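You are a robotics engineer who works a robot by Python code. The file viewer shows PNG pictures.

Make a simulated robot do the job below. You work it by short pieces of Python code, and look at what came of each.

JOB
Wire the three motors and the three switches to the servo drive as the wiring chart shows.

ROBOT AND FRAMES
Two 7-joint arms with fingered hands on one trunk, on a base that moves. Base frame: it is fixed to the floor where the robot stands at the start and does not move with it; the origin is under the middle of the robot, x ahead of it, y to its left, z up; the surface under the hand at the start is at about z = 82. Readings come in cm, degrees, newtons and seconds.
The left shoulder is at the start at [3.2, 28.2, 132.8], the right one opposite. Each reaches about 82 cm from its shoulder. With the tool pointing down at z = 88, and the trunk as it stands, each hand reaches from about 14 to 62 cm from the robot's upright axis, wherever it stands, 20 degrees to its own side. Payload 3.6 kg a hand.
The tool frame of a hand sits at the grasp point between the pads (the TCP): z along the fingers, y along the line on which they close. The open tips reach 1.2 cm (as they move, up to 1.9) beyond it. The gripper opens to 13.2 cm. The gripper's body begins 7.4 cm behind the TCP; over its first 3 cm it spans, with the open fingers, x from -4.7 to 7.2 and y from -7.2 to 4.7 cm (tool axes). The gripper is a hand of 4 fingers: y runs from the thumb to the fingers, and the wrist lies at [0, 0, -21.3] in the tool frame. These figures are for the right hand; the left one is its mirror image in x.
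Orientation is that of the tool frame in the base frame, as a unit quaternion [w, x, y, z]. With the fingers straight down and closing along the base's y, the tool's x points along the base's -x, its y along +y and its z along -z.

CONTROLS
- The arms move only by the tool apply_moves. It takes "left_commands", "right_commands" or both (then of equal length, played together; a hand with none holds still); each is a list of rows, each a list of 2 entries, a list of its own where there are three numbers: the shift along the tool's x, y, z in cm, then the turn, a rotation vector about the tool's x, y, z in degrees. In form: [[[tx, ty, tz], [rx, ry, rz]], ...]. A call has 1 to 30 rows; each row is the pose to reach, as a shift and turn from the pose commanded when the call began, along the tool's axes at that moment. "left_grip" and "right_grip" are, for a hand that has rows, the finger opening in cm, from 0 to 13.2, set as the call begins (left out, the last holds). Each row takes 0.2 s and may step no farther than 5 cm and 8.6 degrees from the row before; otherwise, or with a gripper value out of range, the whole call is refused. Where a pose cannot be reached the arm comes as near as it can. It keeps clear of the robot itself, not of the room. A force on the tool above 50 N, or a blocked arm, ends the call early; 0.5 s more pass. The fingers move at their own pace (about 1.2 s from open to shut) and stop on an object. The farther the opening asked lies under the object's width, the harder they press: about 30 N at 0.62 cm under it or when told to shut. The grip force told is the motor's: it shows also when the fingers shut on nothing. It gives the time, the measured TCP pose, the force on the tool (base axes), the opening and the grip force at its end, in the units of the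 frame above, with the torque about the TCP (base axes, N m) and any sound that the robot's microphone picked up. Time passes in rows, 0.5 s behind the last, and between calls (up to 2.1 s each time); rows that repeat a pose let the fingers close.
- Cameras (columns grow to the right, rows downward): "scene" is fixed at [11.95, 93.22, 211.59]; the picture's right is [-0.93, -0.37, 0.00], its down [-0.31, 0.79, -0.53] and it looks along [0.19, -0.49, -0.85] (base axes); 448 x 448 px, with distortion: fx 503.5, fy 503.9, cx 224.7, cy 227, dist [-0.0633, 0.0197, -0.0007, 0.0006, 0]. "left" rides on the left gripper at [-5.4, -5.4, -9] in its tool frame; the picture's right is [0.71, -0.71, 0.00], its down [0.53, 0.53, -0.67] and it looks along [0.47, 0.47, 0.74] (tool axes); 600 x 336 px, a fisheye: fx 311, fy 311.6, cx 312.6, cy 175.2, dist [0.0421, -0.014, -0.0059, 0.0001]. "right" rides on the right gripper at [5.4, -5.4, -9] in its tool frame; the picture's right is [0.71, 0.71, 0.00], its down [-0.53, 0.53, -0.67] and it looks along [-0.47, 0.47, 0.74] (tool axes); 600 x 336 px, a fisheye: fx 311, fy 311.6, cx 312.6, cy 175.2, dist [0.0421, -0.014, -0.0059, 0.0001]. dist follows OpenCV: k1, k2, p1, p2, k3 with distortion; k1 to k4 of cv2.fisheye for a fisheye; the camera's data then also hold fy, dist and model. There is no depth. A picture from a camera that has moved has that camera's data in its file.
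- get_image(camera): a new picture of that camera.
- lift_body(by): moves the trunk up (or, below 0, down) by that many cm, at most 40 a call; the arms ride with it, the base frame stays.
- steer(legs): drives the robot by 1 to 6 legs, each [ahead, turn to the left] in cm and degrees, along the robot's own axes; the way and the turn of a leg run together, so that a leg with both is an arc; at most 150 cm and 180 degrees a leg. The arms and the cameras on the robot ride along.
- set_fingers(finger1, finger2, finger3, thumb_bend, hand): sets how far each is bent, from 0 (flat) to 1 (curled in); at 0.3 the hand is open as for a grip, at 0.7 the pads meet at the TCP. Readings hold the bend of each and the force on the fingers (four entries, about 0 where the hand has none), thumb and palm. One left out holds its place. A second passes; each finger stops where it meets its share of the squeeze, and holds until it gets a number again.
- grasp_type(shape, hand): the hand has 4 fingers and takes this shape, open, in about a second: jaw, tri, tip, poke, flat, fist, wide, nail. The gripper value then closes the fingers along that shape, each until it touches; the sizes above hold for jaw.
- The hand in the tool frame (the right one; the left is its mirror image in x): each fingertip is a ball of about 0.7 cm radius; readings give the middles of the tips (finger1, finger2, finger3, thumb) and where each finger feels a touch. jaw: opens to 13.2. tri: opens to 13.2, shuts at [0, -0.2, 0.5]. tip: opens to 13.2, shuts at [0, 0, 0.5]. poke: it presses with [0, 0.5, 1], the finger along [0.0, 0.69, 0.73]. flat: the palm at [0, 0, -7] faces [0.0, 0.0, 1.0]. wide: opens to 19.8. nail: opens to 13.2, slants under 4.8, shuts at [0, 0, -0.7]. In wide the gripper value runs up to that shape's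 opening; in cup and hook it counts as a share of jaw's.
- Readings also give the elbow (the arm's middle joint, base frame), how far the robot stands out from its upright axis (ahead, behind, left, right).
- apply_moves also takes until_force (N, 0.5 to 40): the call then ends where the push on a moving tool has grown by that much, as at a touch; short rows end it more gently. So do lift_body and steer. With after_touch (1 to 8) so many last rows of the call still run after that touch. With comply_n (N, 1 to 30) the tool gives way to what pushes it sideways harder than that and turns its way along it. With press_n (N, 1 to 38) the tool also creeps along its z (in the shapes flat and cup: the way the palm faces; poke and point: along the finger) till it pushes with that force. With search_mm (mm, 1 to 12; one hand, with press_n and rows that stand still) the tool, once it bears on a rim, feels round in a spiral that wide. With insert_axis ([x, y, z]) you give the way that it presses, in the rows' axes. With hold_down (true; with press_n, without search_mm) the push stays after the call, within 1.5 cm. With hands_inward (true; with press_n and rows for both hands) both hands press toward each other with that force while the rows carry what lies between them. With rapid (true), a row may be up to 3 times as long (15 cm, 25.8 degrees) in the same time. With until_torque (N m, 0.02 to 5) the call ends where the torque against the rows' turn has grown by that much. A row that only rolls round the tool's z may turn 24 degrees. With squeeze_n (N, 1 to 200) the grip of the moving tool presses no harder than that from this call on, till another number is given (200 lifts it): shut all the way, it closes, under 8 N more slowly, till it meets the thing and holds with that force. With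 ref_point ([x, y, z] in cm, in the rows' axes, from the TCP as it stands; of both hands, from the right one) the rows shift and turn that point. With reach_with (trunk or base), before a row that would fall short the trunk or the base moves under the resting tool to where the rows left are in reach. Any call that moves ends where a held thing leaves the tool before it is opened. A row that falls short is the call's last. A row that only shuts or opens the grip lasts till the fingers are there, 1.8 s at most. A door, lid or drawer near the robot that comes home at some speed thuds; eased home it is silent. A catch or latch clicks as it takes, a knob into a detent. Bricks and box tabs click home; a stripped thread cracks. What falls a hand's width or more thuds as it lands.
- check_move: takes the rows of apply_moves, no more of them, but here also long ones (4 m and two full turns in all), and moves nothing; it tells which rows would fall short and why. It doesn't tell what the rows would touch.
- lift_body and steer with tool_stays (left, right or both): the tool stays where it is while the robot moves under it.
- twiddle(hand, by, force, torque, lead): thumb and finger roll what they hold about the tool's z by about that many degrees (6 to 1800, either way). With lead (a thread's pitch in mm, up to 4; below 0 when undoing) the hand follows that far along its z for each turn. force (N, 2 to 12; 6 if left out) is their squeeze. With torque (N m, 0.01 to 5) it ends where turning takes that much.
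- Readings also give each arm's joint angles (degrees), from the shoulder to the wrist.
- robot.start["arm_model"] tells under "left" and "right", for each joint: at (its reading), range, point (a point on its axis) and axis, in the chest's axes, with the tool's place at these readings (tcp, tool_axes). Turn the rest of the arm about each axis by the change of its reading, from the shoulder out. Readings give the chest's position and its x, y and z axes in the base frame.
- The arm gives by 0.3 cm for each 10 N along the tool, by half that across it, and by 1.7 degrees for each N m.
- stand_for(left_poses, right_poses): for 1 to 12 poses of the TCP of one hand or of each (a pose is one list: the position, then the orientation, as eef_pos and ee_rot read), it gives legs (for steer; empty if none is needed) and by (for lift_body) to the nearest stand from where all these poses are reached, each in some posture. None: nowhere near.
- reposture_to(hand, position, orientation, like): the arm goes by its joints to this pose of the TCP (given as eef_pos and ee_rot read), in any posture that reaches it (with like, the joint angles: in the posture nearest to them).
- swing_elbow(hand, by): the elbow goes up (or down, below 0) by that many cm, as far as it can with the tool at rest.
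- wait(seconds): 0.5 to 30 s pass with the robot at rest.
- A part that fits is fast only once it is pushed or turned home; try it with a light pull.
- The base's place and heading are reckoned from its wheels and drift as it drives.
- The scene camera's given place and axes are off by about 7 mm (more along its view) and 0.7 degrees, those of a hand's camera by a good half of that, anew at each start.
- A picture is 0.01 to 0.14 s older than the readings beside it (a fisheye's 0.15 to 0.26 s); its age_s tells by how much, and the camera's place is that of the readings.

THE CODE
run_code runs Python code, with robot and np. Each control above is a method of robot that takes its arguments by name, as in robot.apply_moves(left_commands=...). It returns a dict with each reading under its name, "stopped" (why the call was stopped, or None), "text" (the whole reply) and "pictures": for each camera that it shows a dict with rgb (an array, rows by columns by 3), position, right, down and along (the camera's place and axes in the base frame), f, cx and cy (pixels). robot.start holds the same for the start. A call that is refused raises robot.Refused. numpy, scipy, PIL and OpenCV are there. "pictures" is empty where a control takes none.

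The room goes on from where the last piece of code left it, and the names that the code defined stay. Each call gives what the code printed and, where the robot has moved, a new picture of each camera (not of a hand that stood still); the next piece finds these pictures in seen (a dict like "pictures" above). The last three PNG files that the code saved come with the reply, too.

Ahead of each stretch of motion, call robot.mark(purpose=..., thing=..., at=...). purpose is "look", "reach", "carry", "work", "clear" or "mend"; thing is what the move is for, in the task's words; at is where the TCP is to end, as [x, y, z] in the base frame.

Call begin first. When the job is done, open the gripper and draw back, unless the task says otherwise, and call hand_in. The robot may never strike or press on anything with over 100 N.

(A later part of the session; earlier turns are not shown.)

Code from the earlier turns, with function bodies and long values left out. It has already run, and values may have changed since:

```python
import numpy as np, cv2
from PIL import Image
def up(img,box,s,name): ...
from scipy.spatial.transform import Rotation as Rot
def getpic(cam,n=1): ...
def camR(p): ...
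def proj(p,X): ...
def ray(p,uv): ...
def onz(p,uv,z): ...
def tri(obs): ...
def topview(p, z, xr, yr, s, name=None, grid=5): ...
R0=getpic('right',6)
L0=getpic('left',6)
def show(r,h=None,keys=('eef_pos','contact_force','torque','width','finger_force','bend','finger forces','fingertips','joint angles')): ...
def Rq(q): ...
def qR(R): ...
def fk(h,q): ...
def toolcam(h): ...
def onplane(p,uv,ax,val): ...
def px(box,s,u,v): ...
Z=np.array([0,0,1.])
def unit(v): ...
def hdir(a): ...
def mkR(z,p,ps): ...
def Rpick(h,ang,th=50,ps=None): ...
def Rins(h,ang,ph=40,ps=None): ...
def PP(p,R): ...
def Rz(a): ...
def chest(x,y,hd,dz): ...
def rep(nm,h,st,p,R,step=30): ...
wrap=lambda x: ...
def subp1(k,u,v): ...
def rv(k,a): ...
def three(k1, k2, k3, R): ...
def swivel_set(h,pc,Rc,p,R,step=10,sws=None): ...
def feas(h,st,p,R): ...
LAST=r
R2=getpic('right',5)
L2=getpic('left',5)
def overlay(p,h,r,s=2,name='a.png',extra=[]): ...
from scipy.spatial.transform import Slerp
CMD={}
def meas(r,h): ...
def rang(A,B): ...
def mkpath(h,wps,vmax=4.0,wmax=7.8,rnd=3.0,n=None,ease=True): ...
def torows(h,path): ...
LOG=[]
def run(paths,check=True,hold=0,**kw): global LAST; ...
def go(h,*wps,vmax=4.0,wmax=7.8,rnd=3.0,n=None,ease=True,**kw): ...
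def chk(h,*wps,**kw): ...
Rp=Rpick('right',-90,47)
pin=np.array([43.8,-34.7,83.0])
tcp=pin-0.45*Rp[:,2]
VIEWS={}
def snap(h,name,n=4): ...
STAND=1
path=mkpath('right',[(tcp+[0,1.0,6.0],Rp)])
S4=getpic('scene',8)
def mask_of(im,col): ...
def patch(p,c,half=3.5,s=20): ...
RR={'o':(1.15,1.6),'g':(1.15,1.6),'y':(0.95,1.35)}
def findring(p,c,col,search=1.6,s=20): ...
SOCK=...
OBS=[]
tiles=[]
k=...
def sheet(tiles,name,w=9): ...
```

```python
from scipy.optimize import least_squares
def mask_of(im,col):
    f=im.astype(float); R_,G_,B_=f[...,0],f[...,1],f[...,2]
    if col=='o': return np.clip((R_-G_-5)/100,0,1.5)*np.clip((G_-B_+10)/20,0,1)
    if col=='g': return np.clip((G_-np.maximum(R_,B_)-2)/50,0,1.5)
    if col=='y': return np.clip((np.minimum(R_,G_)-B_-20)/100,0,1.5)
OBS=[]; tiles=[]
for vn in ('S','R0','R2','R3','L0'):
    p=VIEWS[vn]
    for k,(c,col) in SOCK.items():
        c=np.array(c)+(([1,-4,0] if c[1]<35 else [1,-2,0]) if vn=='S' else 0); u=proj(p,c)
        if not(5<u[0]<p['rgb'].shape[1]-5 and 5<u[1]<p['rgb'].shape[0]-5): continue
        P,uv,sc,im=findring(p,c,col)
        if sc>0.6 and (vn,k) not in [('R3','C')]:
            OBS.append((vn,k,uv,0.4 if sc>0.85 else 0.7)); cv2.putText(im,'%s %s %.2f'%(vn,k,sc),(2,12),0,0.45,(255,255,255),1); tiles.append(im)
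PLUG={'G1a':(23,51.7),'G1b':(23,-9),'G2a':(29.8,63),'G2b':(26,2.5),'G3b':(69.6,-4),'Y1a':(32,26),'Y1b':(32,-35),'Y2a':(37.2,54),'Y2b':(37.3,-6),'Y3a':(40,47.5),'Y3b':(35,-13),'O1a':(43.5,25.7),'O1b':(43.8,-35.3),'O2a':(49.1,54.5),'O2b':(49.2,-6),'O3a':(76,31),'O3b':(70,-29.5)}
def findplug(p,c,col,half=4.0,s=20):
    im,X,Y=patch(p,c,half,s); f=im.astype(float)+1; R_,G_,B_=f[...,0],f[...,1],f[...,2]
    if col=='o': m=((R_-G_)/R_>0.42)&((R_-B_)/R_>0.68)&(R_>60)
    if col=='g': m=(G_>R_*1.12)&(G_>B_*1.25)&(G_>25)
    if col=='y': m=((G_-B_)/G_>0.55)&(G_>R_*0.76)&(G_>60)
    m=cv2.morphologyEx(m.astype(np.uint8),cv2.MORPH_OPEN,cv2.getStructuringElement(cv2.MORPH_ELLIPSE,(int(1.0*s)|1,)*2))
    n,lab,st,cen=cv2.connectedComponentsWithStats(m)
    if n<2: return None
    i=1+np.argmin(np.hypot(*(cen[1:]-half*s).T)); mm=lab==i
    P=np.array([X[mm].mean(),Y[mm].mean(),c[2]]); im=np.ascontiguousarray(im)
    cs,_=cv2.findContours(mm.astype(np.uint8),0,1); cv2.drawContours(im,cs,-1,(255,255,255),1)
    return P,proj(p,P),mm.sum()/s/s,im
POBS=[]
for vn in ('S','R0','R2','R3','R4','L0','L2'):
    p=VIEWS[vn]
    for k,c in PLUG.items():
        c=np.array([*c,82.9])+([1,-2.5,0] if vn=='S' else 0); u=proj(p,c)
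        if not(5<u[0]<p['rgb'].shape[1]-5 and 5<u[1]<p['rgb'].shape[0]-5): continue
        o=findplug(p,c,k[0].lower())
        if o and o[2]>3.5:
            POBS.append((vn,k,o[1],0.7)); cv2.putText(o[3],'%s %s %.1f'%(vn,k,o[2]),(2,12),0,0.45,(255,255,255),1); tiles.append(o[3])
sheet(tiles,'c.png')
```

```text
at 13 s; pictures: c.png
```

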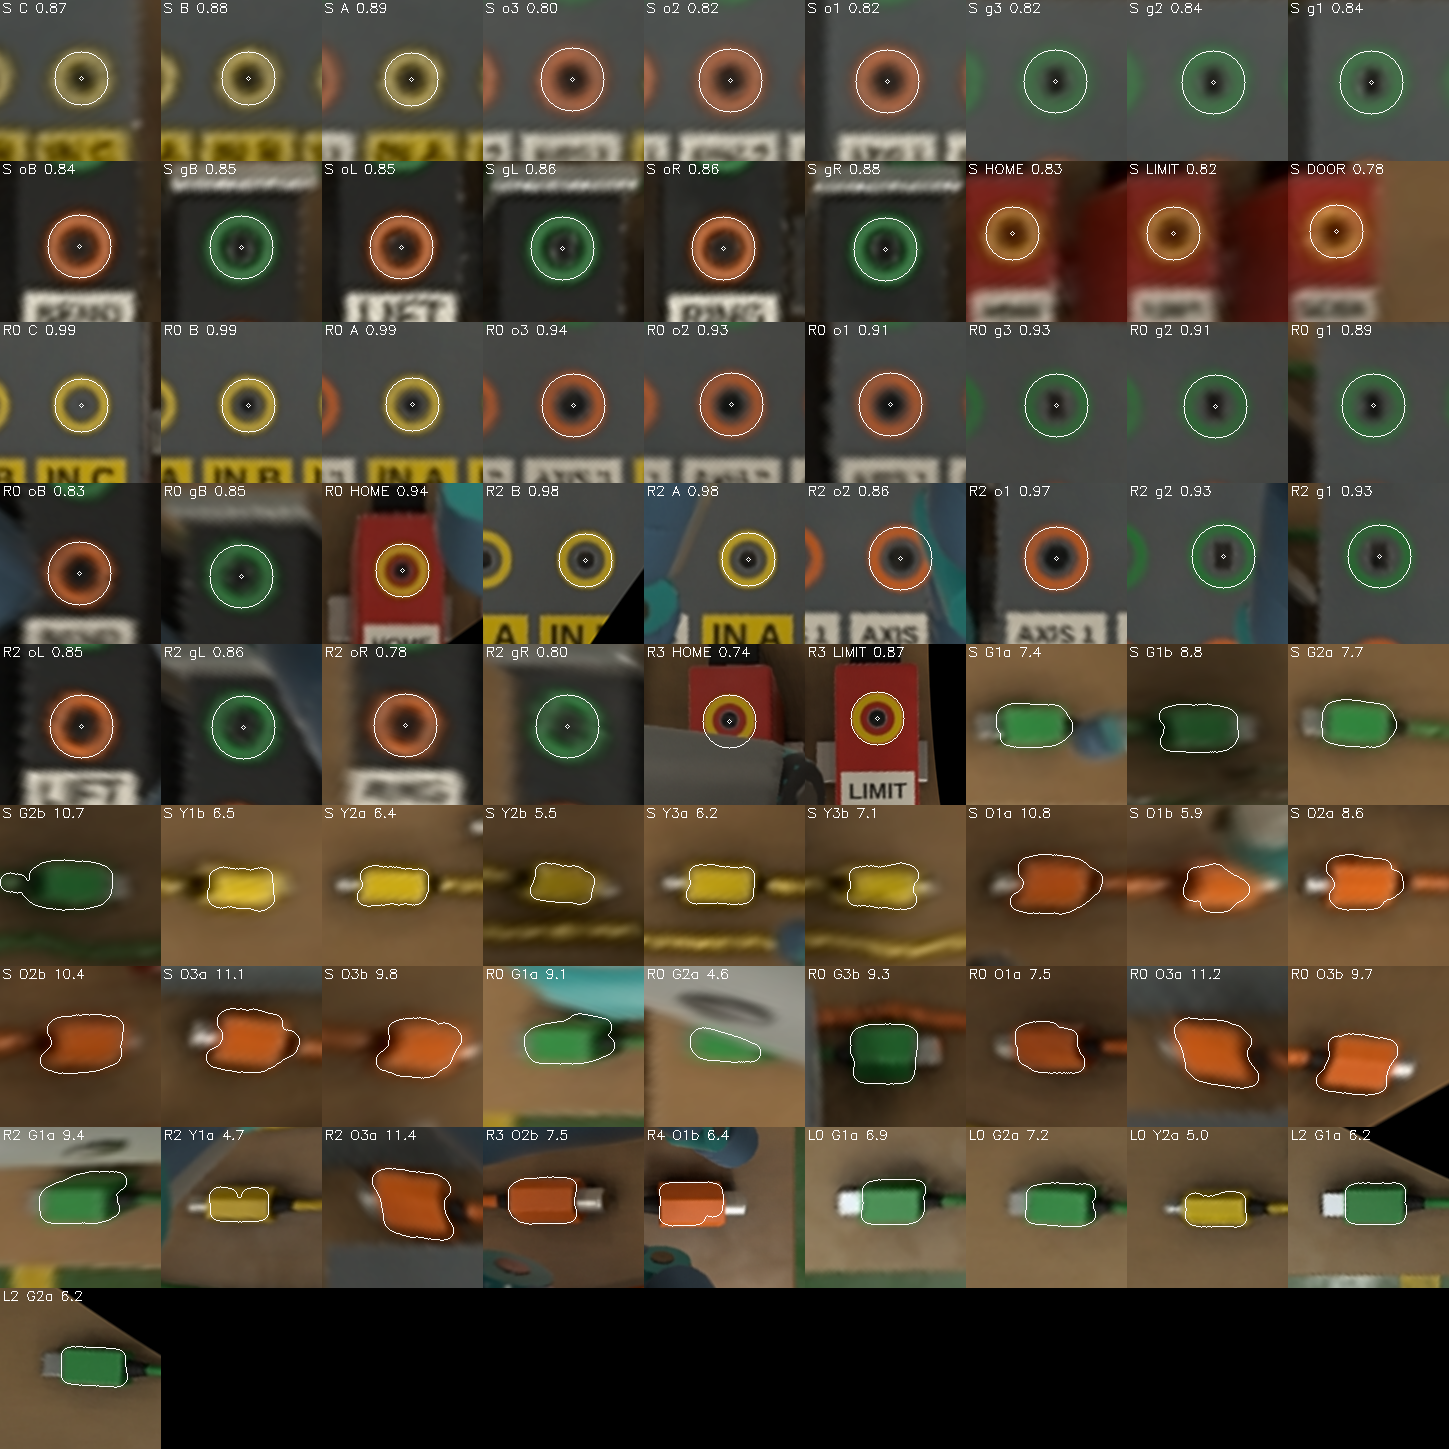

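```python
POBS=[o for o in POBS if (o[0],o[1]) not in [('S','G2b'),('R0','G2a'),('R2','G1a'),('R0','G1a'),('S','O1b')]]
# finger discs: (view, finger index, 'd'/'m', px, scale)
FD=[('R0',3,'d',(298,77),2.5),('R0',3,'m',(244,250),2.5),('R0',0,'d',(1164,65),2.5),('R0',0,'m',(1202,243),2.5),('R0',2,'d',(458,627),2.5),('R0',1,'d',(1040,629),2.5),
('R2',3,'d',(534,243),2.5),('R2',3,'m',(329,273),2.5),('R2',0,'d',(969,189),2.5),('R2',0,'m',(1109,269),2.5),('R2',2,'d',(698,511),2.5),('R2',2,'m',(551,641),2.5),('R2',1,'d',(961,552),2.5),
('L0',0,'d',(404,86),2.5),('L0',0,'m',(378,249),2.5),('L0',3,'d',(1197,88),2.5),('L0',3,'m',(1226,245),2.5),('L0',2,'d',(1078,612),2.5),
('L2',0,'d',(190,28),2),('L2',0,'m',(205,189),2),('L2',2,'d',(661,391),2),('L2',2,'m',(777,491),2)]
FK_=sorted({(v,i) for v,i,_,_,_ in FD})
TC={h:toolcam(h) for h in ('left','right')}
def calcam(h,m):
    p=dict(TC[h]); Rm=Rot.from_rotvec(np.radians(m[3:6])).as_matrix(); p['position']=p['position']+m[:3]
    for k in ('right','down','along'): p[k]=Rm@p[k]
    return p
def placed(p,pos,R):
    q=dict(p); q['position']=pos+R@p['position']
    for k in ('right','down','along'): q[k]=R@p[k]
    return q
def fingeraxes(h,i):
    s=-1 if h=='left' else 1
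    er=[np.array([s,0,0.]),np.array([0,1.,0]),np.array([-s,0,0.]),np.array([0,-1.,0])][i]
    et=np.array([0,-1.,0]) if i in (0,2) else np.array([s,0,0.])
    return er,et
def bundle(verbose=True,fingers=True):
    allobs=OBS+POBS
    LM=sorted({o[1] for o in allobs}); VN=sorted({o[0] for o in allobs if o[0]!='S'}); STS=sorted({VIEWS[v]['stand'] for v in VN}-{1})
    x0={'right':np.zeros(6),'left':np.zeros(6),'S':np.zeros(6),'fing':np.array([3.5,-7.4,4.8,2.7,1.5,0.75,0.9])}
    for s in STS: x0['st%d'%s]=np.zeros(4)
    for v in VN: x0['v'+v]=np.zeros(6)
    for l in LM: x0['l'+l]=np.array(SOCK[l][0] if l in SOCK else [*PLUG[l],82.9],float)
    for v,i in FK_:
        er,_=fingeraxes(VIEWS[v]['hand'],i); r_=VIEWS[v]['tips'][i]@er
        x0['f%s%d'%(v,i)]=np.array([0.2,-2.4,2.3,-2.8]) if r_<0 else np.array([r_-0.3+max(0,(7-r_)*.25),-0.9,3.3+r_*.38,-3.3])
    keys=list(x0); off=np.cumsum([0]+[len(x0[k]) for k in keys])
    def unpack(x): return {k:x[off[i]:off[i+1]] for i,k in enumerate(keys)}
    def camof(X,v):
        if v=='S':
            p=dict(VIEWS['S']); Rm=Rot.from_rotvec(np.radians(X['S'][3:])).as_matrix(); p['position']=p['position']+X['S'][:3]
            for k in ('right','down','along'): p[k]=Rm@p[k]
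            return p
        V=VIEWS[v]; pos,R=V['pose']; e=X['v'+v]; pos=pos+e[:3]; R=Rot.from_rotvec(np.radians(e[3:])).as_matrix()@R
        if V['stand']!=1:
            s=X['st%d'%V['stand']]; pos=Rz(s[2])@pos+[s[0],s[1],s[3]]; R=Rz(s[2])@R
        return placed(calcam(V['hand'],X[V['hand']]),pos,R)
    byv={v:[o for o in allobs if o[0]==v] for v in VN+['S']}
    def res(x,det=False):
        X=unpack(x); out=[]; D=[]
        for v,os_ in byv.items():
            c=camof(X,v); e=proj(c,np.array([X['l'+o[1]] for o in os_]))-np.array([o[2] for o in os_]); out.append((e/np.array([o[3] for o in os_])[:,None]).ravel()); D+=[(v,o[1],ee.round(1).tolist()) for o,ee in zip(os_,e) if np.hypot(*ee)>2*o[3]]
        for h in ('left','right'): out.append(X[h]/[.3,.3,.3,.3,.3,.3])
        out.append(X['S']/[.7,.7,.7,.6,.6,.6])
        for s in STS: out.append(X['st%d'%s]/[.5,.5,.5,.03])
        for v in VN: out.append(X['v'+v]/[.12,.12,.12,.1,.1,.1])
        for grp in (['C','B','A','o1','o2','o3','g1','g2','g3'],['oB','gB','oL','gL','oR','gR'],['HOME','LIMIT','DOOR']):
            z=np.array([X['l'+k][2] for k in grp if k in LM]); out.append((z-z.mean())/0.02)
        z=np.array([X['l'+k][2]-{'O':0.95,'G':0.7,'Y':0.72}[k[0]] for k in LM if k in PLUG]); out.append((z-z.mean())/0.1); out.append([(z.mean()-ZT[0])/ZT[1]])
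        for k,zz,sg in ZKNOWN: out.append([(X['l'+k][2]-zz)/sg])
        F=X['fing']; w=1 if fingers else 0.01
        out.append((F-x0['fing'])/0.7)
        for v,i,kind,uv,s in FD:
            h=VIEWS[v]['hand']; er,et=fingeraxes(h,i); f=X['f%s%d'%(v,i)]
            P=(f[0]*er+f[1]*Z+F[5]*et) if kind=='d' else (f[2]*er+f[3]*Z+F[6]*et)
            e=proj(calcam(h,X[h]),P)-px((0,0),s,*uv); out.append(e*w/0.8)
            if np.hypot(*e)>1.5: D.append((v,i,kind,e.round(1).tolist()))
        for v,i in FK_:
            er,_=fingeraxes(VIEWS[v]['hand'],i); t=VIEWS[v]['tips'][i]; t=np.array([t@er,t[2]]); f=X['f%s%d'%(v,i)]
            out.append([(np.linalg.norm(f[2:]-F[:2])-F[2])/.03,(np.linalg.norm(f[2:]-f[:2])-F[3])/.03,(np.linalg.norm(f[:2]-t)-F[4])/.07])
            out.append((f-x0['f%s%d'%(v,i)])/3)
        for a,b in SAME: out.append((X['f%s%d'%a]-X['f%s%d'%b])/0.06)
        return D if det else np.concatenate(out)
    s=least_squares(res,np.concatenate([x0[k] for k in keys]),loss='soft_l1',f_scale=2,max_nfev=40)
    X=unpack(s.x); sd=unpack(np.sqrt(np.diag(np.linalg.pinv(s.jac.T@s.jac))))
    if verbose:
        print('cost',s.cost,len(s.fun))
        for k in keys:
            if k[0]!='l' or k[1:] in SOCK or k=='left': print(k,X[k].round(2),sd[k].round(2) if k in('left','right','fing','lo1','loB','lHOME') else '')
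        print(res(s.x,True))
    return X,camof(X,'S')
ZT=(82,0.5); ZKNOWN=[]
SAME=[(('R0',0),('R0',k)) for k in (1,2,3)]+[(('R0',0),('L0',k)) for k in (0,2,3)]+[(('R2',3),('R2',1))]
BA,SC=bundle()
print({k:BA['l'+k].round(1).tolist() for k in PLUG if 'l'+k in BA})
```

```text
cost 32.03149611727109 399
right [ 0.01  0.77  0.23 -0.16 -0.09 -0.12] [0.06 0.06 0.1  0.17 0.18 0.11]
left [-0.04  0.2  -0.46 -0.37  0.1   0.32] [0.07 0.07 0.11 0.28 0.2  0.15]
S [ 0.1  -0.18 -0.54  0.94  0.35 -0.22] 
fing [ 3.58 -7.44  4.19  2.89  1.79  0.69  0.76] [0.09 0.25 0.24 0.04 0.04 0.03 0.04]
st0 [-0.32 -0.06 -0.28  0.  ] 
vL0 [-0.03  0.06  0.04  0.03  0.01  0.01] 
vL2 [ 0.03  0.02 -0.    0.   -0.01 -0.  ] 
vR0 [ 0.01 -0.06  0.01 -0.01 -0.02 -0.02] 
vR2 [-0.03 -0.04 -0.06 -0.05  0.03  0.03] 
vR3 [ 0.01  0.03  0.03  0.01 -0.01  0.  ] 
vR4 [0. 0. 0. 0. 0. 0.] 
lA [57.88 12.34 88.78] 
lB [57.85  7.49 88.78] 
lC [57.84  2.65 88.78] 
lDOOR [ 57.76 -27.66  85.74] 
lHOME [ 57.76 -10.4   85.74] [0.18 0.12 0.33]
lLIMIT [ 57.91 -18.99  85.74] 
lg1 [63.44 27.97 88.78] 
lg2 [63.41 22.73 88.78] 
lg3 [63.39 17.46 88.78] 
lgB [63.5  40.1  88.78] 
lgL [63.59 49.72 88.78] 
lgR [63.63 59.33 88.78] 
lo1 [57.97 27.99 88.78] [0.14 0.18 0.21]
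lo2 [57.94 22.77 88.78] 
lo3 [57.91 17.5  88.78] 
loB [58.05 40.13 88.78] [0.19 0.23 0.22]
loL [58.12 49.74 88.78] 
loR [58.15 59.36 88.78] 
fL00 [ 6.95 -1.27  5.92 -3.97] 
fL02 [ 6.94 -1.28  5.95 -3.99] 
fL03 [ 6.97 -1.27  5.92 -3.94] 
fL20 [ 8.59 -2.47  6.77 -4.72] 
fL22 [-0.24 -2.82  2.6  -3.37] 
fR00 [ 6.94 -1.26  5.94 -3.98] 
fR01 [ 6.82 -1.22  5.94 -3.97] 
fR02 [ 6.91 -1.24  5.94 -3.97] 
fR03 [ 7.04 -1.31  5.97 -3.98] 
fR20 [ 4.44 -0.79  5.23 -3.58] 
fR21 [ 3.91 -1.08  5.3  -3.61] 
fR22 [-0.14 -2.78  2.7  -3.34] 
fR23 [ 3.81 -1.14  5.3  -3.61] 
[('R0', 1, 'd', [1.8, 0.2]), ('R2', 1, 'd', [-3.8, 0.6])]
{'G1a': [23.0, 52.0, 82.8], 'G1b': [22.5, -7.5, 82.8], 'G2a': [29.9, 63.1, 82.8], 'G3b': [68.8, -3.5, 82.8], 'Y1a': [31.8, 26.7, 82.8], 'Y1b': [31.3, -33.0, 82.8], 'Y2a': [37.1, 54.1, 82.8], 'Y2b': [36.9, -4.9, 82.8], 'Y3a': [39.9, 47.5, 82.8], 'Y3b': [34.4, -11.7, 82.8], 'O1a': [43.1, 25.9, 83.1], 'O1b': [43.2, -33.6, 83.0], 'O2a': [49.0, 54.5, 83.0], 'O2b': [48.6, -5.0, 83.0], 'O3a': [75.2, 30.8, 83.0], 'O3b': [68.4, -28.3, 83.0]}
at 13 s; pictures: none, as the robot has not moved
```

```python
BA2,SC2=bundle(False,False)
for k in ('right','left','st0','lo1','loB','lHOME','lO1b','lO2b'): print(k,BA2[k].round(2),BA[k].round(2))
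g=lambda im:np.clip((im/255.)**0.6*255,0,255)
up(g(VIEWS['R4']['rgbf']),(80,40,520,300),3.5,'a.png')
```

```text
right [-0.05  0.26  0.26 -0.03 -0.03 -0.27] [ 0.01  0.77  0.23 -0.16 -0.09 -0.12]
left [-0.03  0.12 -0.19 -0.23  0.1   0.03] [-0.04  0.2  -0.46 -0.37  0.1   0.32]
st0 [-0.07 -0.01 -0.19  0.  ] [-0.32 -0.06 -0.28  0.  ]
lo1 [58.2  27.64 88.68] [57.97 27.99 88.78]
loB [58.25 39.83 88.61] [58.05 40.13 88.78]
lHOME [ 58.01 -10.74  85.96] [ 57.76 -10.4   85.74]
lO1b [ 43.7  -33.64  82.98] [ 43.18 -33.63  83.03]
lO2b [49.01 -5.31 82.98] [48.64 -5.01 83.01]
at 13 s; pictures: a.png
```

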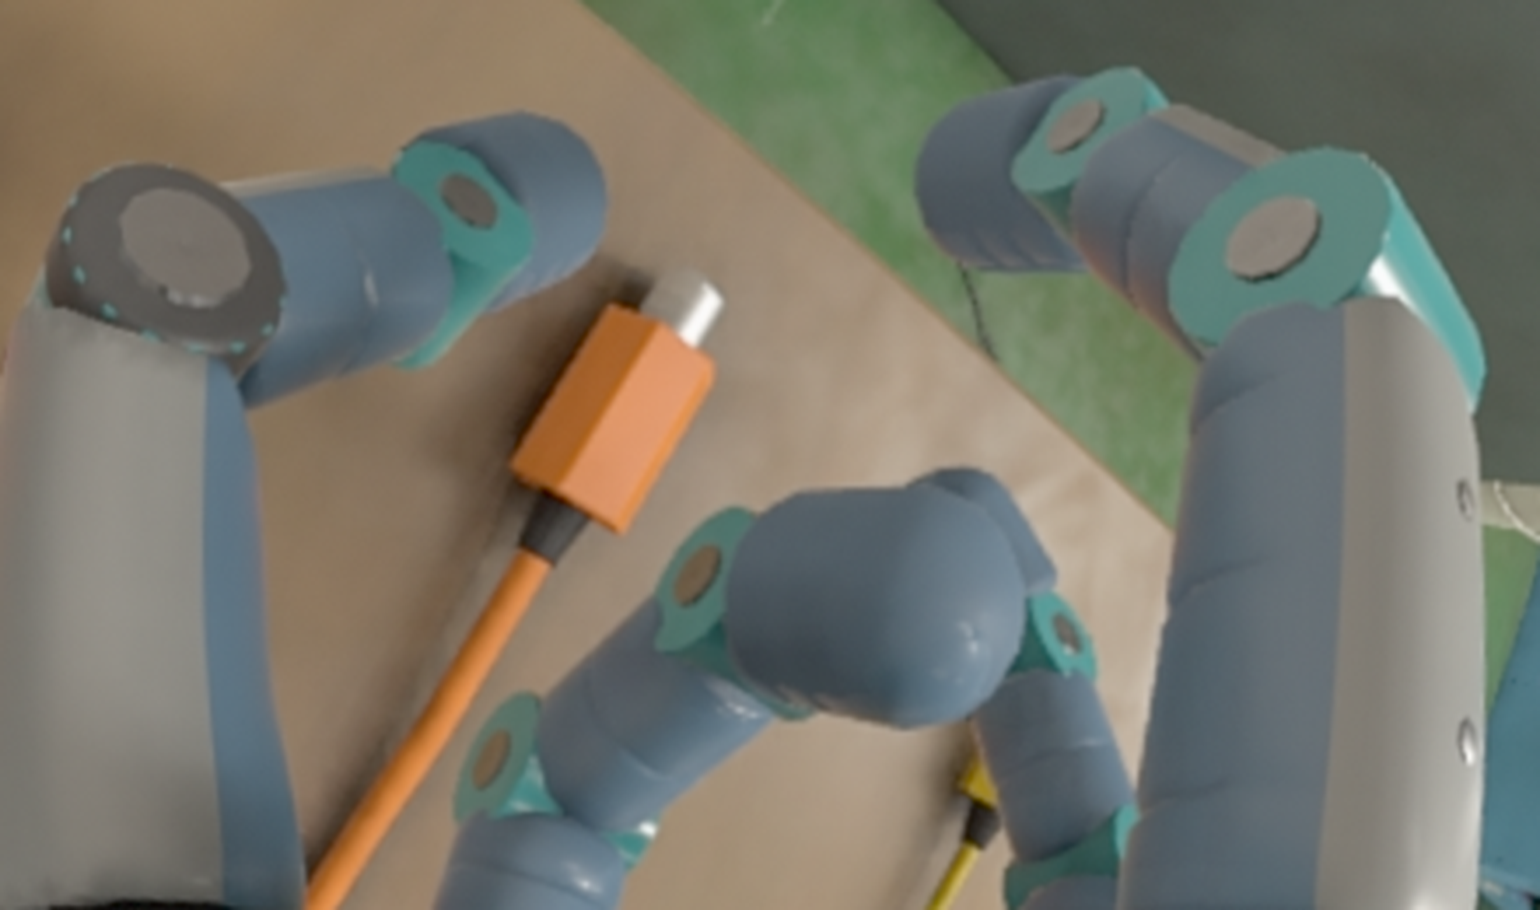

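```python
FD=[f for f in FD if f[1]!=3]; FK_=sorted({(v,i) for v,i,_,_,_ in FD})
SAME=[(('R0',0),('R0',k)) for k in (1,2)]+[(('R0',0),('L0',k)) for k in (0,2)]+[(('R2',0),('R2',1))]
BA,SC=bundle()
def cal(v):
    V=VIEWS[v] if isinstance(v,str) else v
    q=placed(calcam(V['hand'],BA[V['hand']]),*V['pose']); q['rgb']=V['rgb']; q['rgbf']=V['rgbf']; return q
c=cal('R4')
cor={'rear_near':(512,467),'rear_topnear':(560,498),'rear_topfar':(623,532),'front_near':(612,305),'front_topnear':(662,322),'front_topfar':(712,372)}
for k,u in cor.items():
    print(k,onz(c,px((80,40),3.5,*u),82.95 if k.endswith('_near') else 83.9).round(2))
for k,u in {'pin tip':(700,282),'relief end':(537,555),'relief start':(562,505)}.items(): print(k,onz(c,px((80,40),3.5,*u),82.95).round(2))
```

```text
cost 16.082853651407113 358
right [-0.03  0.85  0.2  -0.06 -0.02 -0.18] [0.07 0.06 0.1  0.17 0.19 0.14]
left [-0.02  0.31 -0.45 -0.29  0.11  0.3 ] [0.08 0.07 0.11 0.28 0.22 0.18]
S [ 0.07 -0.09 -0.62  0.9   0.37 -0.17] 
fing [ 3.52 -7.54  4.28  2.91  1.8   0.61  0.67] [0.11 0.29 0.27 0.04 0.04 0.03 0.04]
st0 [-0.35 -0.04 -0.3   0.  ] 
vL0 [-0.03  0.05  0.03  0.03  0.02  0.01] 
vL2 [ 0.02  0.01 -0.01  0.   -0.01 -0.  ] 
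vR0 [ 0.02 -0.06  0.01  0.   -0.02 -0.03] 
vR2 [-0.05 -0.03 -0.08 -0.03  0.03  0.02] 
vR3 [ 0.05  0.03  0.04  0.01 -0.01 -0.  ] 
vR4 [ 0. -0. -0. -0. -0.  0.] 
lA [57.85 12.41 88.77] 
lB [57.83  7.56 88.77] 
lC [57.82  2.72 88.77] 
lDOOR [ 57.76 -27.59  85.76] 
lHOME [ 57.74 -10.34  85.76] [0.18 0.12 0.33]
lLIMIT [ 57.9  -18.92  85.76] 
lg1 [63.38 28.02 88.77] 
lg2 [63.36 22.79 88.77] 
lg3 [63.34 17.53 88.77] 
lgB [63.45 40.16 88.72] 
lgL [63.52 49.77 88.72] 
lgR [63.56 59.38 88.72] 
lo1 [57.92 28.05 88.77] [0.14 0.18 0.21]
lo2 [57.89 22.83 88.77] 
lo3 [57.87 17.56 88.77] 
loB [58.   40.19 88.72] [0.19 0.23 0.22]
loL [58.05 49.79 88.72] 
loR [58.08 59.4  88.72] 
fL00 [ 6.92 -1.27  5.89 -3.98] 
fL02 [ 6.92 -1.29  5.91 -4.01] 
fL20 [ 8.56 -2.47  6.73 -4.72] 
fL22 [-0.23 -2.83  2.63 -3.36] 
fR00 [ 6.91 -1.27  5.91 -4.  ] 
fR01 [ 6.85 -1.23  5.91 -3.99] 
fR02 [ 6.9  -1.25  5.91 -3.99] 
fR20 [ 4.4  -0.8   5.19 -3.6 ] 
fR21 [ 4.39 -0.79  5.18 -3.6 ] 
fR22 [-0.11 -2.81  2.76 -3.34] 
[]
rear_near [ 44.04 -32.09  82.95]
rear_topnear [ 43.43 -32.01  83.9 ]
rear_topfar [ 42.29 -32.1   83.9 ]
front_near [ 44.08 -35.1   82.95]
front_topnear [ 43.53 -35.09  83.9 ]
front_topfar [ 42.4  -34.94  83.9 ]
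pin tip [ 43.04 -36.32  82.95]
relief end [ 42.96 -31.15  82.95]
relief start [ 43.03 -32.02  82.95]
at 13 s; pictures: none, as the robot has not moved
```

```python
def Rpk(h,ang,th=47,roll=6,ps=None,toward=(-1,0,0)):
    R=Rpick(h,ang,th,ps); d=hdir(ang); a=rv(d,roll)@R; b=rv(d,-roll)@R
    return a if (-a[:,2])@np.array(toward)>(-b[:,2])@np.array(toward) else b
def touchdown(h,tcp,R,above=0.6,below=0.5,step=0.14,f=2.5,**kw):
    path=mkpath(h,[(tcp+[0,0,above],R)],vmax=0.5,wmax=3,ease=False)
    path+=[(tcp+[0,0,z],R) for z in np.arange(above-step,-below-1e-6,-step)]
    return run({h:path},until_force=f,**kw)
Rp=Rpk('right',-89.5); P=np.array([43.0,-32.72,83.0]); tcp=P-0.45*Rp[:,2]
r=touchdown('right',tcp,Rp,squeeze_n=25); print(r['text'])
def tipsw(r,h):
    p,R=meas(r,h); return np.array(r[h+'_fingertips'])@R.T+p
print(tipsw(r,'right').round(2))
snap('right','R5'); up(g(VIEWS['R5']['rgbf']),(80,40,520,300),3.5,'a.png')
```

```text
right at [ 43.19 -32.53  83.53] err [ 0.22 -0.14  0.6 ] ang 0.22 F [0.5, 0.8, 4.1] elbow [46.87, -38.15, 116.76] q [64.6, 59.9, -110.8, 121.8, 61.8, -99.4, -70.6]
STOPPED stopped in row 18 (right hand): the force on the tool changed by as much as was asked; the commanded pose now lies on the row's line, as far along as the tool got
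t: 16.7
left_eef_pos: [23.34, 49.67, 106.46]
left_ee_rot: [-0.001, -0.174, 0.985, 0.0]
left_contact_force: [0.1, 0.0, -0.1]
left_torque: [0.01, -0.04, 0.0]
left_width: 10.62
left_finger_force: 0.0
left_shape: fingers
left_bend: [0.07, 0.3, 1.0, 0.32]
left_finger forces: [0.0, 0.1, 0.0, 0.0, 0.0, 0.0]
left_fingertips: [[-9.6, -0.02, -1.01], [-0.03, 7.28, 0.48], [-1.67, 0.02, -3.88], [-0.02, -7.34, 0.51]]
left_joint angles: [35.9, 92.4, -23.9, 123.5, 99.5, -95.3, 133.1]
left_elbow: [-4.05, 58.05, 125.23]
right_eef_pos: [43.19, -32.53, 83.53]
right_ee_rot: [-0.248, -0.636, 0.659, -0.316]
right_contact_force: [0.5, 0.8, 4.1]
right_torque: [-0.01, 0.09, -0.02]
right_width: 2.83
right_finger_force: 2.3
right_shape: fingers
right_bend: [0.55, 0.56, 1.0, 0.57]
right_finger forces: [0.1, 4.4, 0.0, 0.1, 0.0, 0.0]
right_fingertips: [[3.11, 0.03, 0.43], [0.07, 2.93, 0.58], [1.67, -0.01, -3.74], [-0.01, -3.0, 0.43]]
right_touch: [-, [-0.37, 2.98, 1.3], -, -]
right_joint angles: [64.6, 59.9, -110.8, 121.8, 61.8, -99.4, -70.6]
right_elbow: [46.87, -38.15, 116.76]
right joints allow a turn about the tool's z of: [250.0, -110.0]
trunk travel left (down, up): [-49.0, 18.6]
robot x, y, heading: [5.88, -0.43, 20.2]
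stands out: [44.4, 25.9, 65.3, 57.1]
chest position: [5.76, -0.39, 121.29]
chest axes: [[0.9398, 0.3415, -0.0124], [-0.3415, 0.9399, -0.0004], [0.0115, 0.0046, 0.9999]]
stopped in row 18 (right hand): the force on the tool changed by as much as was asked; the commanded pose now lies on the row's line, as far along as the tool got
[[ 42.98 -34.96  85.5 ]
 [ 40.31 -33.03  82.89]
 [ 42.81 -30.93  87.28]
 [ 46.21 -32.81  83.53]]
at 17 s; pictures: scene, right, a.png
```

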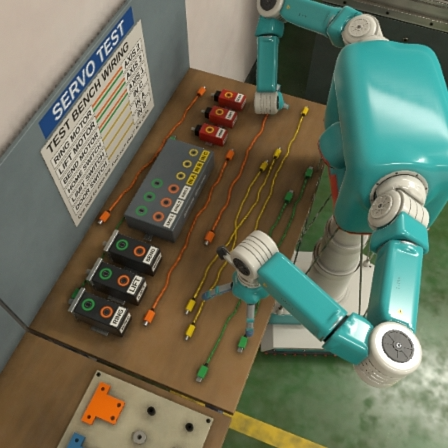

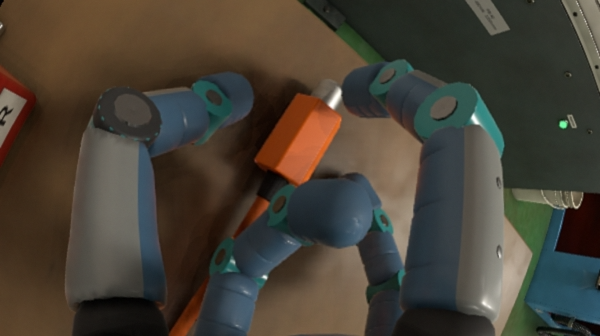

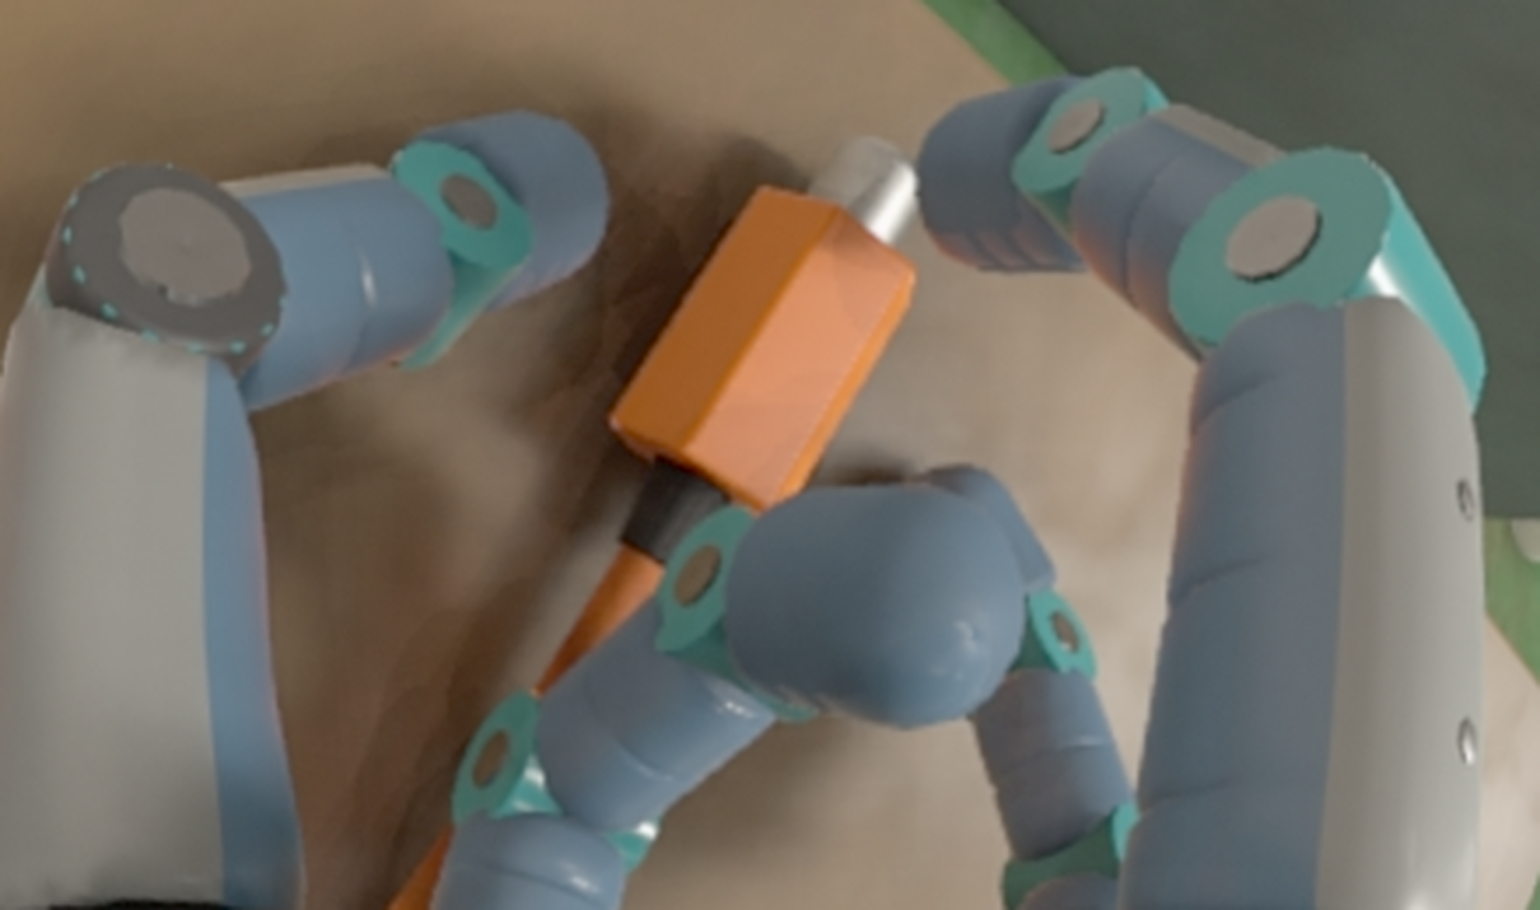

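```python
ZTAB=82.05
DIM={'o':dict(L=3.05,R=1.12,pin=1.25,pr=0.55,h=0.97),'y':dict(L=3.0,R=0.85,pin=1.2,pr=0.3,h=0.735),'g':dict(L=3.0,W=1.9,T=1.35,pin=1.2,pw=1.2,pt=0.45,h=0.68)}
def plugverts(col,D=None):
    # plug frame: origin = middle of the front face, z = along the pin, x = across (pinch), y = up when lying
    D=D or DIM[col]
    if col=='g':
        sec=np.array([[1,1],[-1,1],[-1,-1],[1,-1]])*[D['W']/2,D['T']/2]; ps=np.array([[1,1],[-1,1],[-1,-1],[1,-1]])*[D['pw']/2,D['pt']/2]
    else:
        a=np.radians(np.arange(6)*60); sec=np.c_[np.cos(a),np.sin(a)]*D['R']; a=np.radians(np.arange(12)*30); ps=np.c_[np.cos(a),np.sin(a)]*D['pr']
    f=lambda s,z:np.c_[s,np.full(len(s),z)]
    a=np.radians(np.arange(10)*36); cs=np.c_[np.cos(a),np.sin(a)]
    return np.r_[f(sec,0),f(sec,-D['L'])],np.r_[f(ps,0),f(ps,D['pin'])],np.r_[f(cs*.45,-D['L']),f(cs*.35,-D['L']-.9)]
def classmap(rgb,col):
    f=rgb.astype(float)+1; R_,G_,B_=f[...,0],f[...,1],f[...,2]; sm=lambda x:np.clip(x,-1,1)
    if col=='o': m=np.minimum(sm(((R_-G_)/R_-0.39)/0.06),sm((R_-55)/15))
    if col=='y': m=np.minimum(np.minimum(sm(((G_-B_)/G_-0.52)/0.1),sm((G_/R_-0.74)/0.05)),sm((G_-45)/15))
    if col=='g': m=np.minimum(sm((G_/R_-1.15)/0.15),sm((G_/B_-1.22)/0.1))
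    unk=(B_>R_*0.85)&(B_>G_*0.85)&(B_>22)
    unk=cv2.dilate(unk.astype(np.uint8),np.ones((3,3),np.uint8))>0
    m[unk&(m<0)]=0
    return m
def hull_score(uv,m):
    hp=cv2.convexHull(uv.astype(np.float32))[:,0].astype(float)
    x0,y0=np.maximum(np.floor(hp.min(0))-2,0).astype(int); x1,y1=np.minimum(np.ceil(hp.max(0))+3,[m.shape[1],m.shape[0]]).astype(int)
    if x1<=x0 or y1<=y0: return 0
    Y,X=np.mgrid[y0:y1,x0:x1]; e=np.roll(hp,-1,0)-hp; n=np.c_[e[:,1],-e[:,0]]; n/=np.linalg.norm(n,axis=1)[:,None]+1e-9
    if (n[0]@(hp.mean(0)-hp[0]))<0: n=-n
    d=np.min((X[...,None]-hp[:,0])*n[:,0]+(Y[...,None]-hp[:,1])*n[:,1],-1)
    return float((np.clip(d/1.5+.5,0,1)*m[y0:y1,x0:x1]).sum())
def drawplug(c,col,T,t,name,s=4,half=110,extra=[],D=None):
    u0=proj(c,t); box=[int(np.clip(u0[0]-half*1.4,0,600-2.8*half)),int(np.clip(u0[1]-half,0,336-2*half))]; box+= [box[0]+int(2.8*half),box[1]+2*half]
    im=np.ascontiguousarray(np.array(Image.fromarray(g(c['rgbf']).astype(np.uint8)).crop(box).resize(((box[2]-box[0])*s,(box[3]-box[1])*s),Image.BICUBIC)))
    U=lambda X:tuple(int(round(v)) for v in (proj(c,X)-box[:2]+.5)*s-.5)
    for V,cl in zip(plugverts(col,D),[(255,255,255),(0,255,255),(255,0,255)]):
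        W=V@T.T+t; n=len(W)//2
        for i in range(n):
            for a,b in ((i,(i+1)%n),(n+i,n+(i+1)%n))+(((i,n+i),) if n<=6 else ()): cv2.line(im,U(W[a]),U(W[b]),cl,1,cv2.LINE_AA)
    for X in extra: cv2.drawMarker(im,U(X),(255,0,0),0,14,1)
    Image.fromarray(im).save(name); return box
from scipy.optimize import minimize
def Tlying(ang): d=hdir(ang); return np.array([np.cross(Z,d),Z,d]).T
def fit_lying(c,col,x,y,ang,name='a.png',z=None):
    m=classmap(c['rgb'],col); V=plugverts(col)[0]; z=ZTAB+DIM[col]['h'] if z is None else z; L=DIM[col]['L']
    def pose(v): T=Tlying(v[2]*10); return T,np.array([v[0],v[1],z])+T[:,2]*L/2
    def f(v): T,t=pose(v); return -hull_score(proj(c,V@T.T+t),m)
    st=min(([x+a,y+b,ang/10] for a in np.arange(-1.5,1.6,.5) for b in np.arange(-1.5,1.6,.5)),key=f)
    for k in range(2):
        s=minimize(f,st,method='Nelder-Mead',options=dict(initial_simplex=np.array([st]+[np.array(st)+e for e in np.eye(3)*[.3,.3,.6]]),xatol=.003,fatol=.05)); st=s.x
    T,t=pose(s.x); drawplug(c,col,T,t,name)
    print('plug centre',s.x[:2].round(2),'ang %.1f'%(s.x[2]*10),'score %.0f'%-s.fun); return t,s.x[2]*10
t4,a4=fit_lying(cal('R4'),'o',43,-33.6,-90,'a.png'); t5,a5=fit_lying(cal('R5'),'o',43,-33.6,-90,'b.png')
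p,R=meas(LAST,'right'); print('front face in tool',(R.T@(t5-p)).round(2),'pinch to front',(t5-(p+.45*R[:,2]))@hdir(a5))
```

```text
plug centre [ 43.05 -33.6 ] ang -89.1 score 2032
plug centre [ 43.23 -33.23] ang -90.0 score 4415
front face in tool [1.14 0.04 1.98] pinch to front 1.8958454611047284
at 17 s; pictures: a.png, b.png
```

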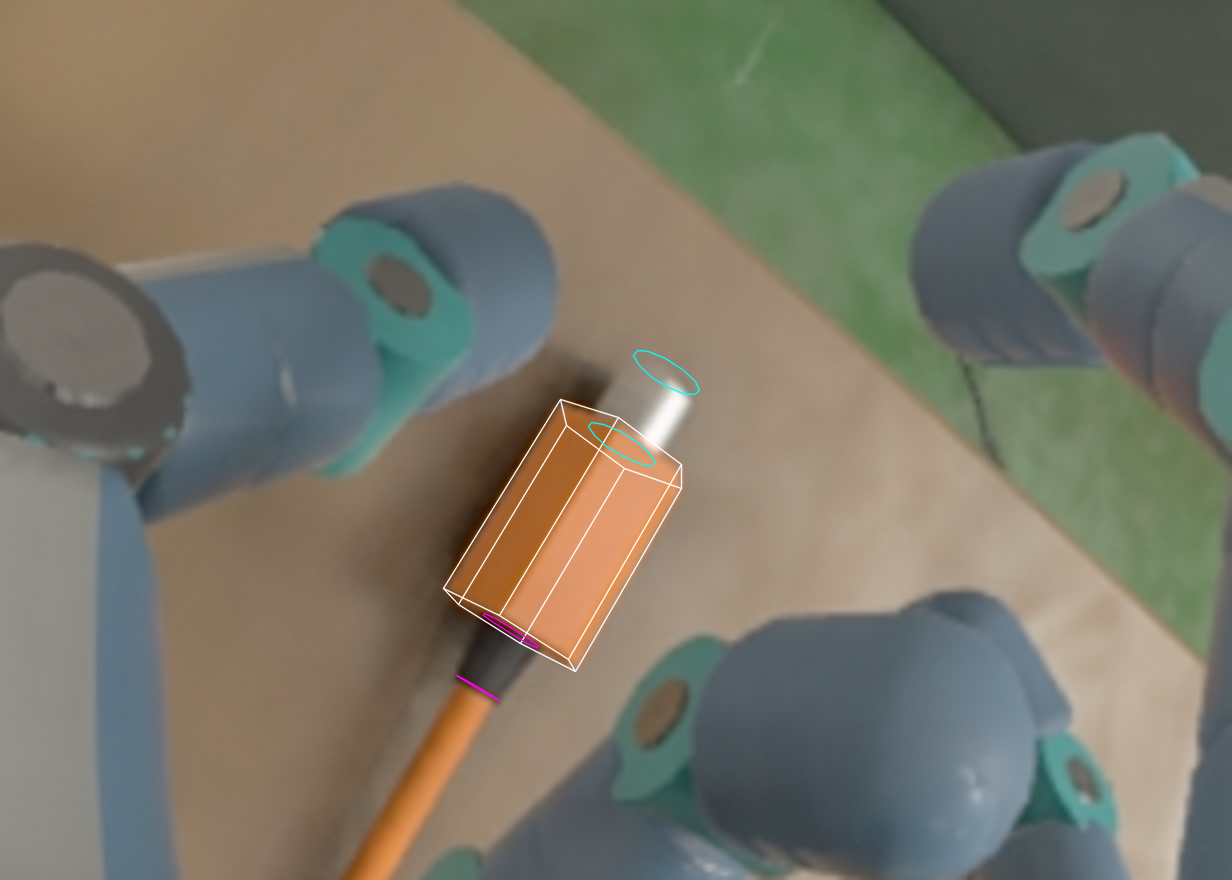

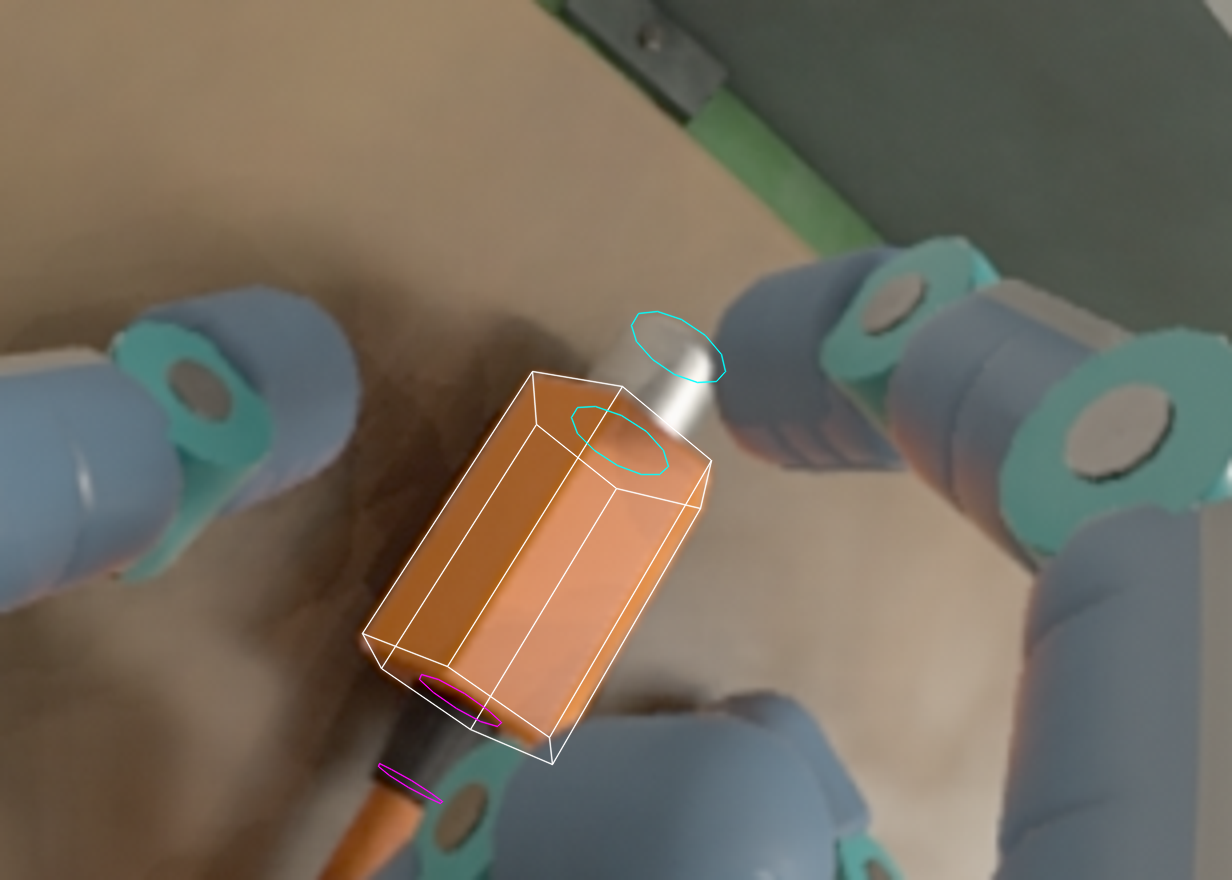

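```python
p,R=CMD['right']
r=go('right',(p+[0,0.5,0.04],R),n=1); print(r['right_finger forces'])
r=robot.set_fingers(hand='right',finger2=0.78,thumb_bend=0.78,finger1=0.58); LAST=r; show(r,'right'); print(r.get('right_touch'))
snap('right','R6'); up(g(VIEWS['R6']['rgbf']),(80,40,520,300),3.5,'a.png')
```

```text
right at [ 43.13 -32.05  83.42] err [-0.06 -0.02 -0.15] ang 0.16 F [0.2, -0.7, 4.4] elbow [46.84, -37.94, 116.62] q [64.7, 59.1, -110.5, 121.4, 62.3, -99.8, -70.3]
[0.0, 4.0, 0.0, 0.0, 0.1, 0.1]
t 18.7 stopped: None
right {'eef_pos': [43.36, -31.8, 83.61], 'contact_force': [3.5, -0.1, 8.7], 'torque': [-0.09, 0.18, 0.04], 'width': 1.43, 'finger_force': 17.9, 'bend': [0.57, 0.55, 1.0, 0.72], 'finger forces': [0.0, 23.6, 0.1, 0.0, 13.8, 0.0], 'fingertips': [[2.82, 0.03, 0.53], [-0.02, 3.09, 0.82], [1.67, -0.01, -3.74], [0.03, 0.45, 0.08]], 'joint angles': [64.9, 59.1, -110.3, 121.5, 62.5, -99.9, -70.5]}
right_touch [None, [-0.12, 2.94, 0.99], None, [-0.11, 0.8, 0.07]]
[None, [-0.12, 2.94, 0.99], None, [-0.11, 0.8, 0.07]]
at 19 s; pictures: scene, right, a.png
```

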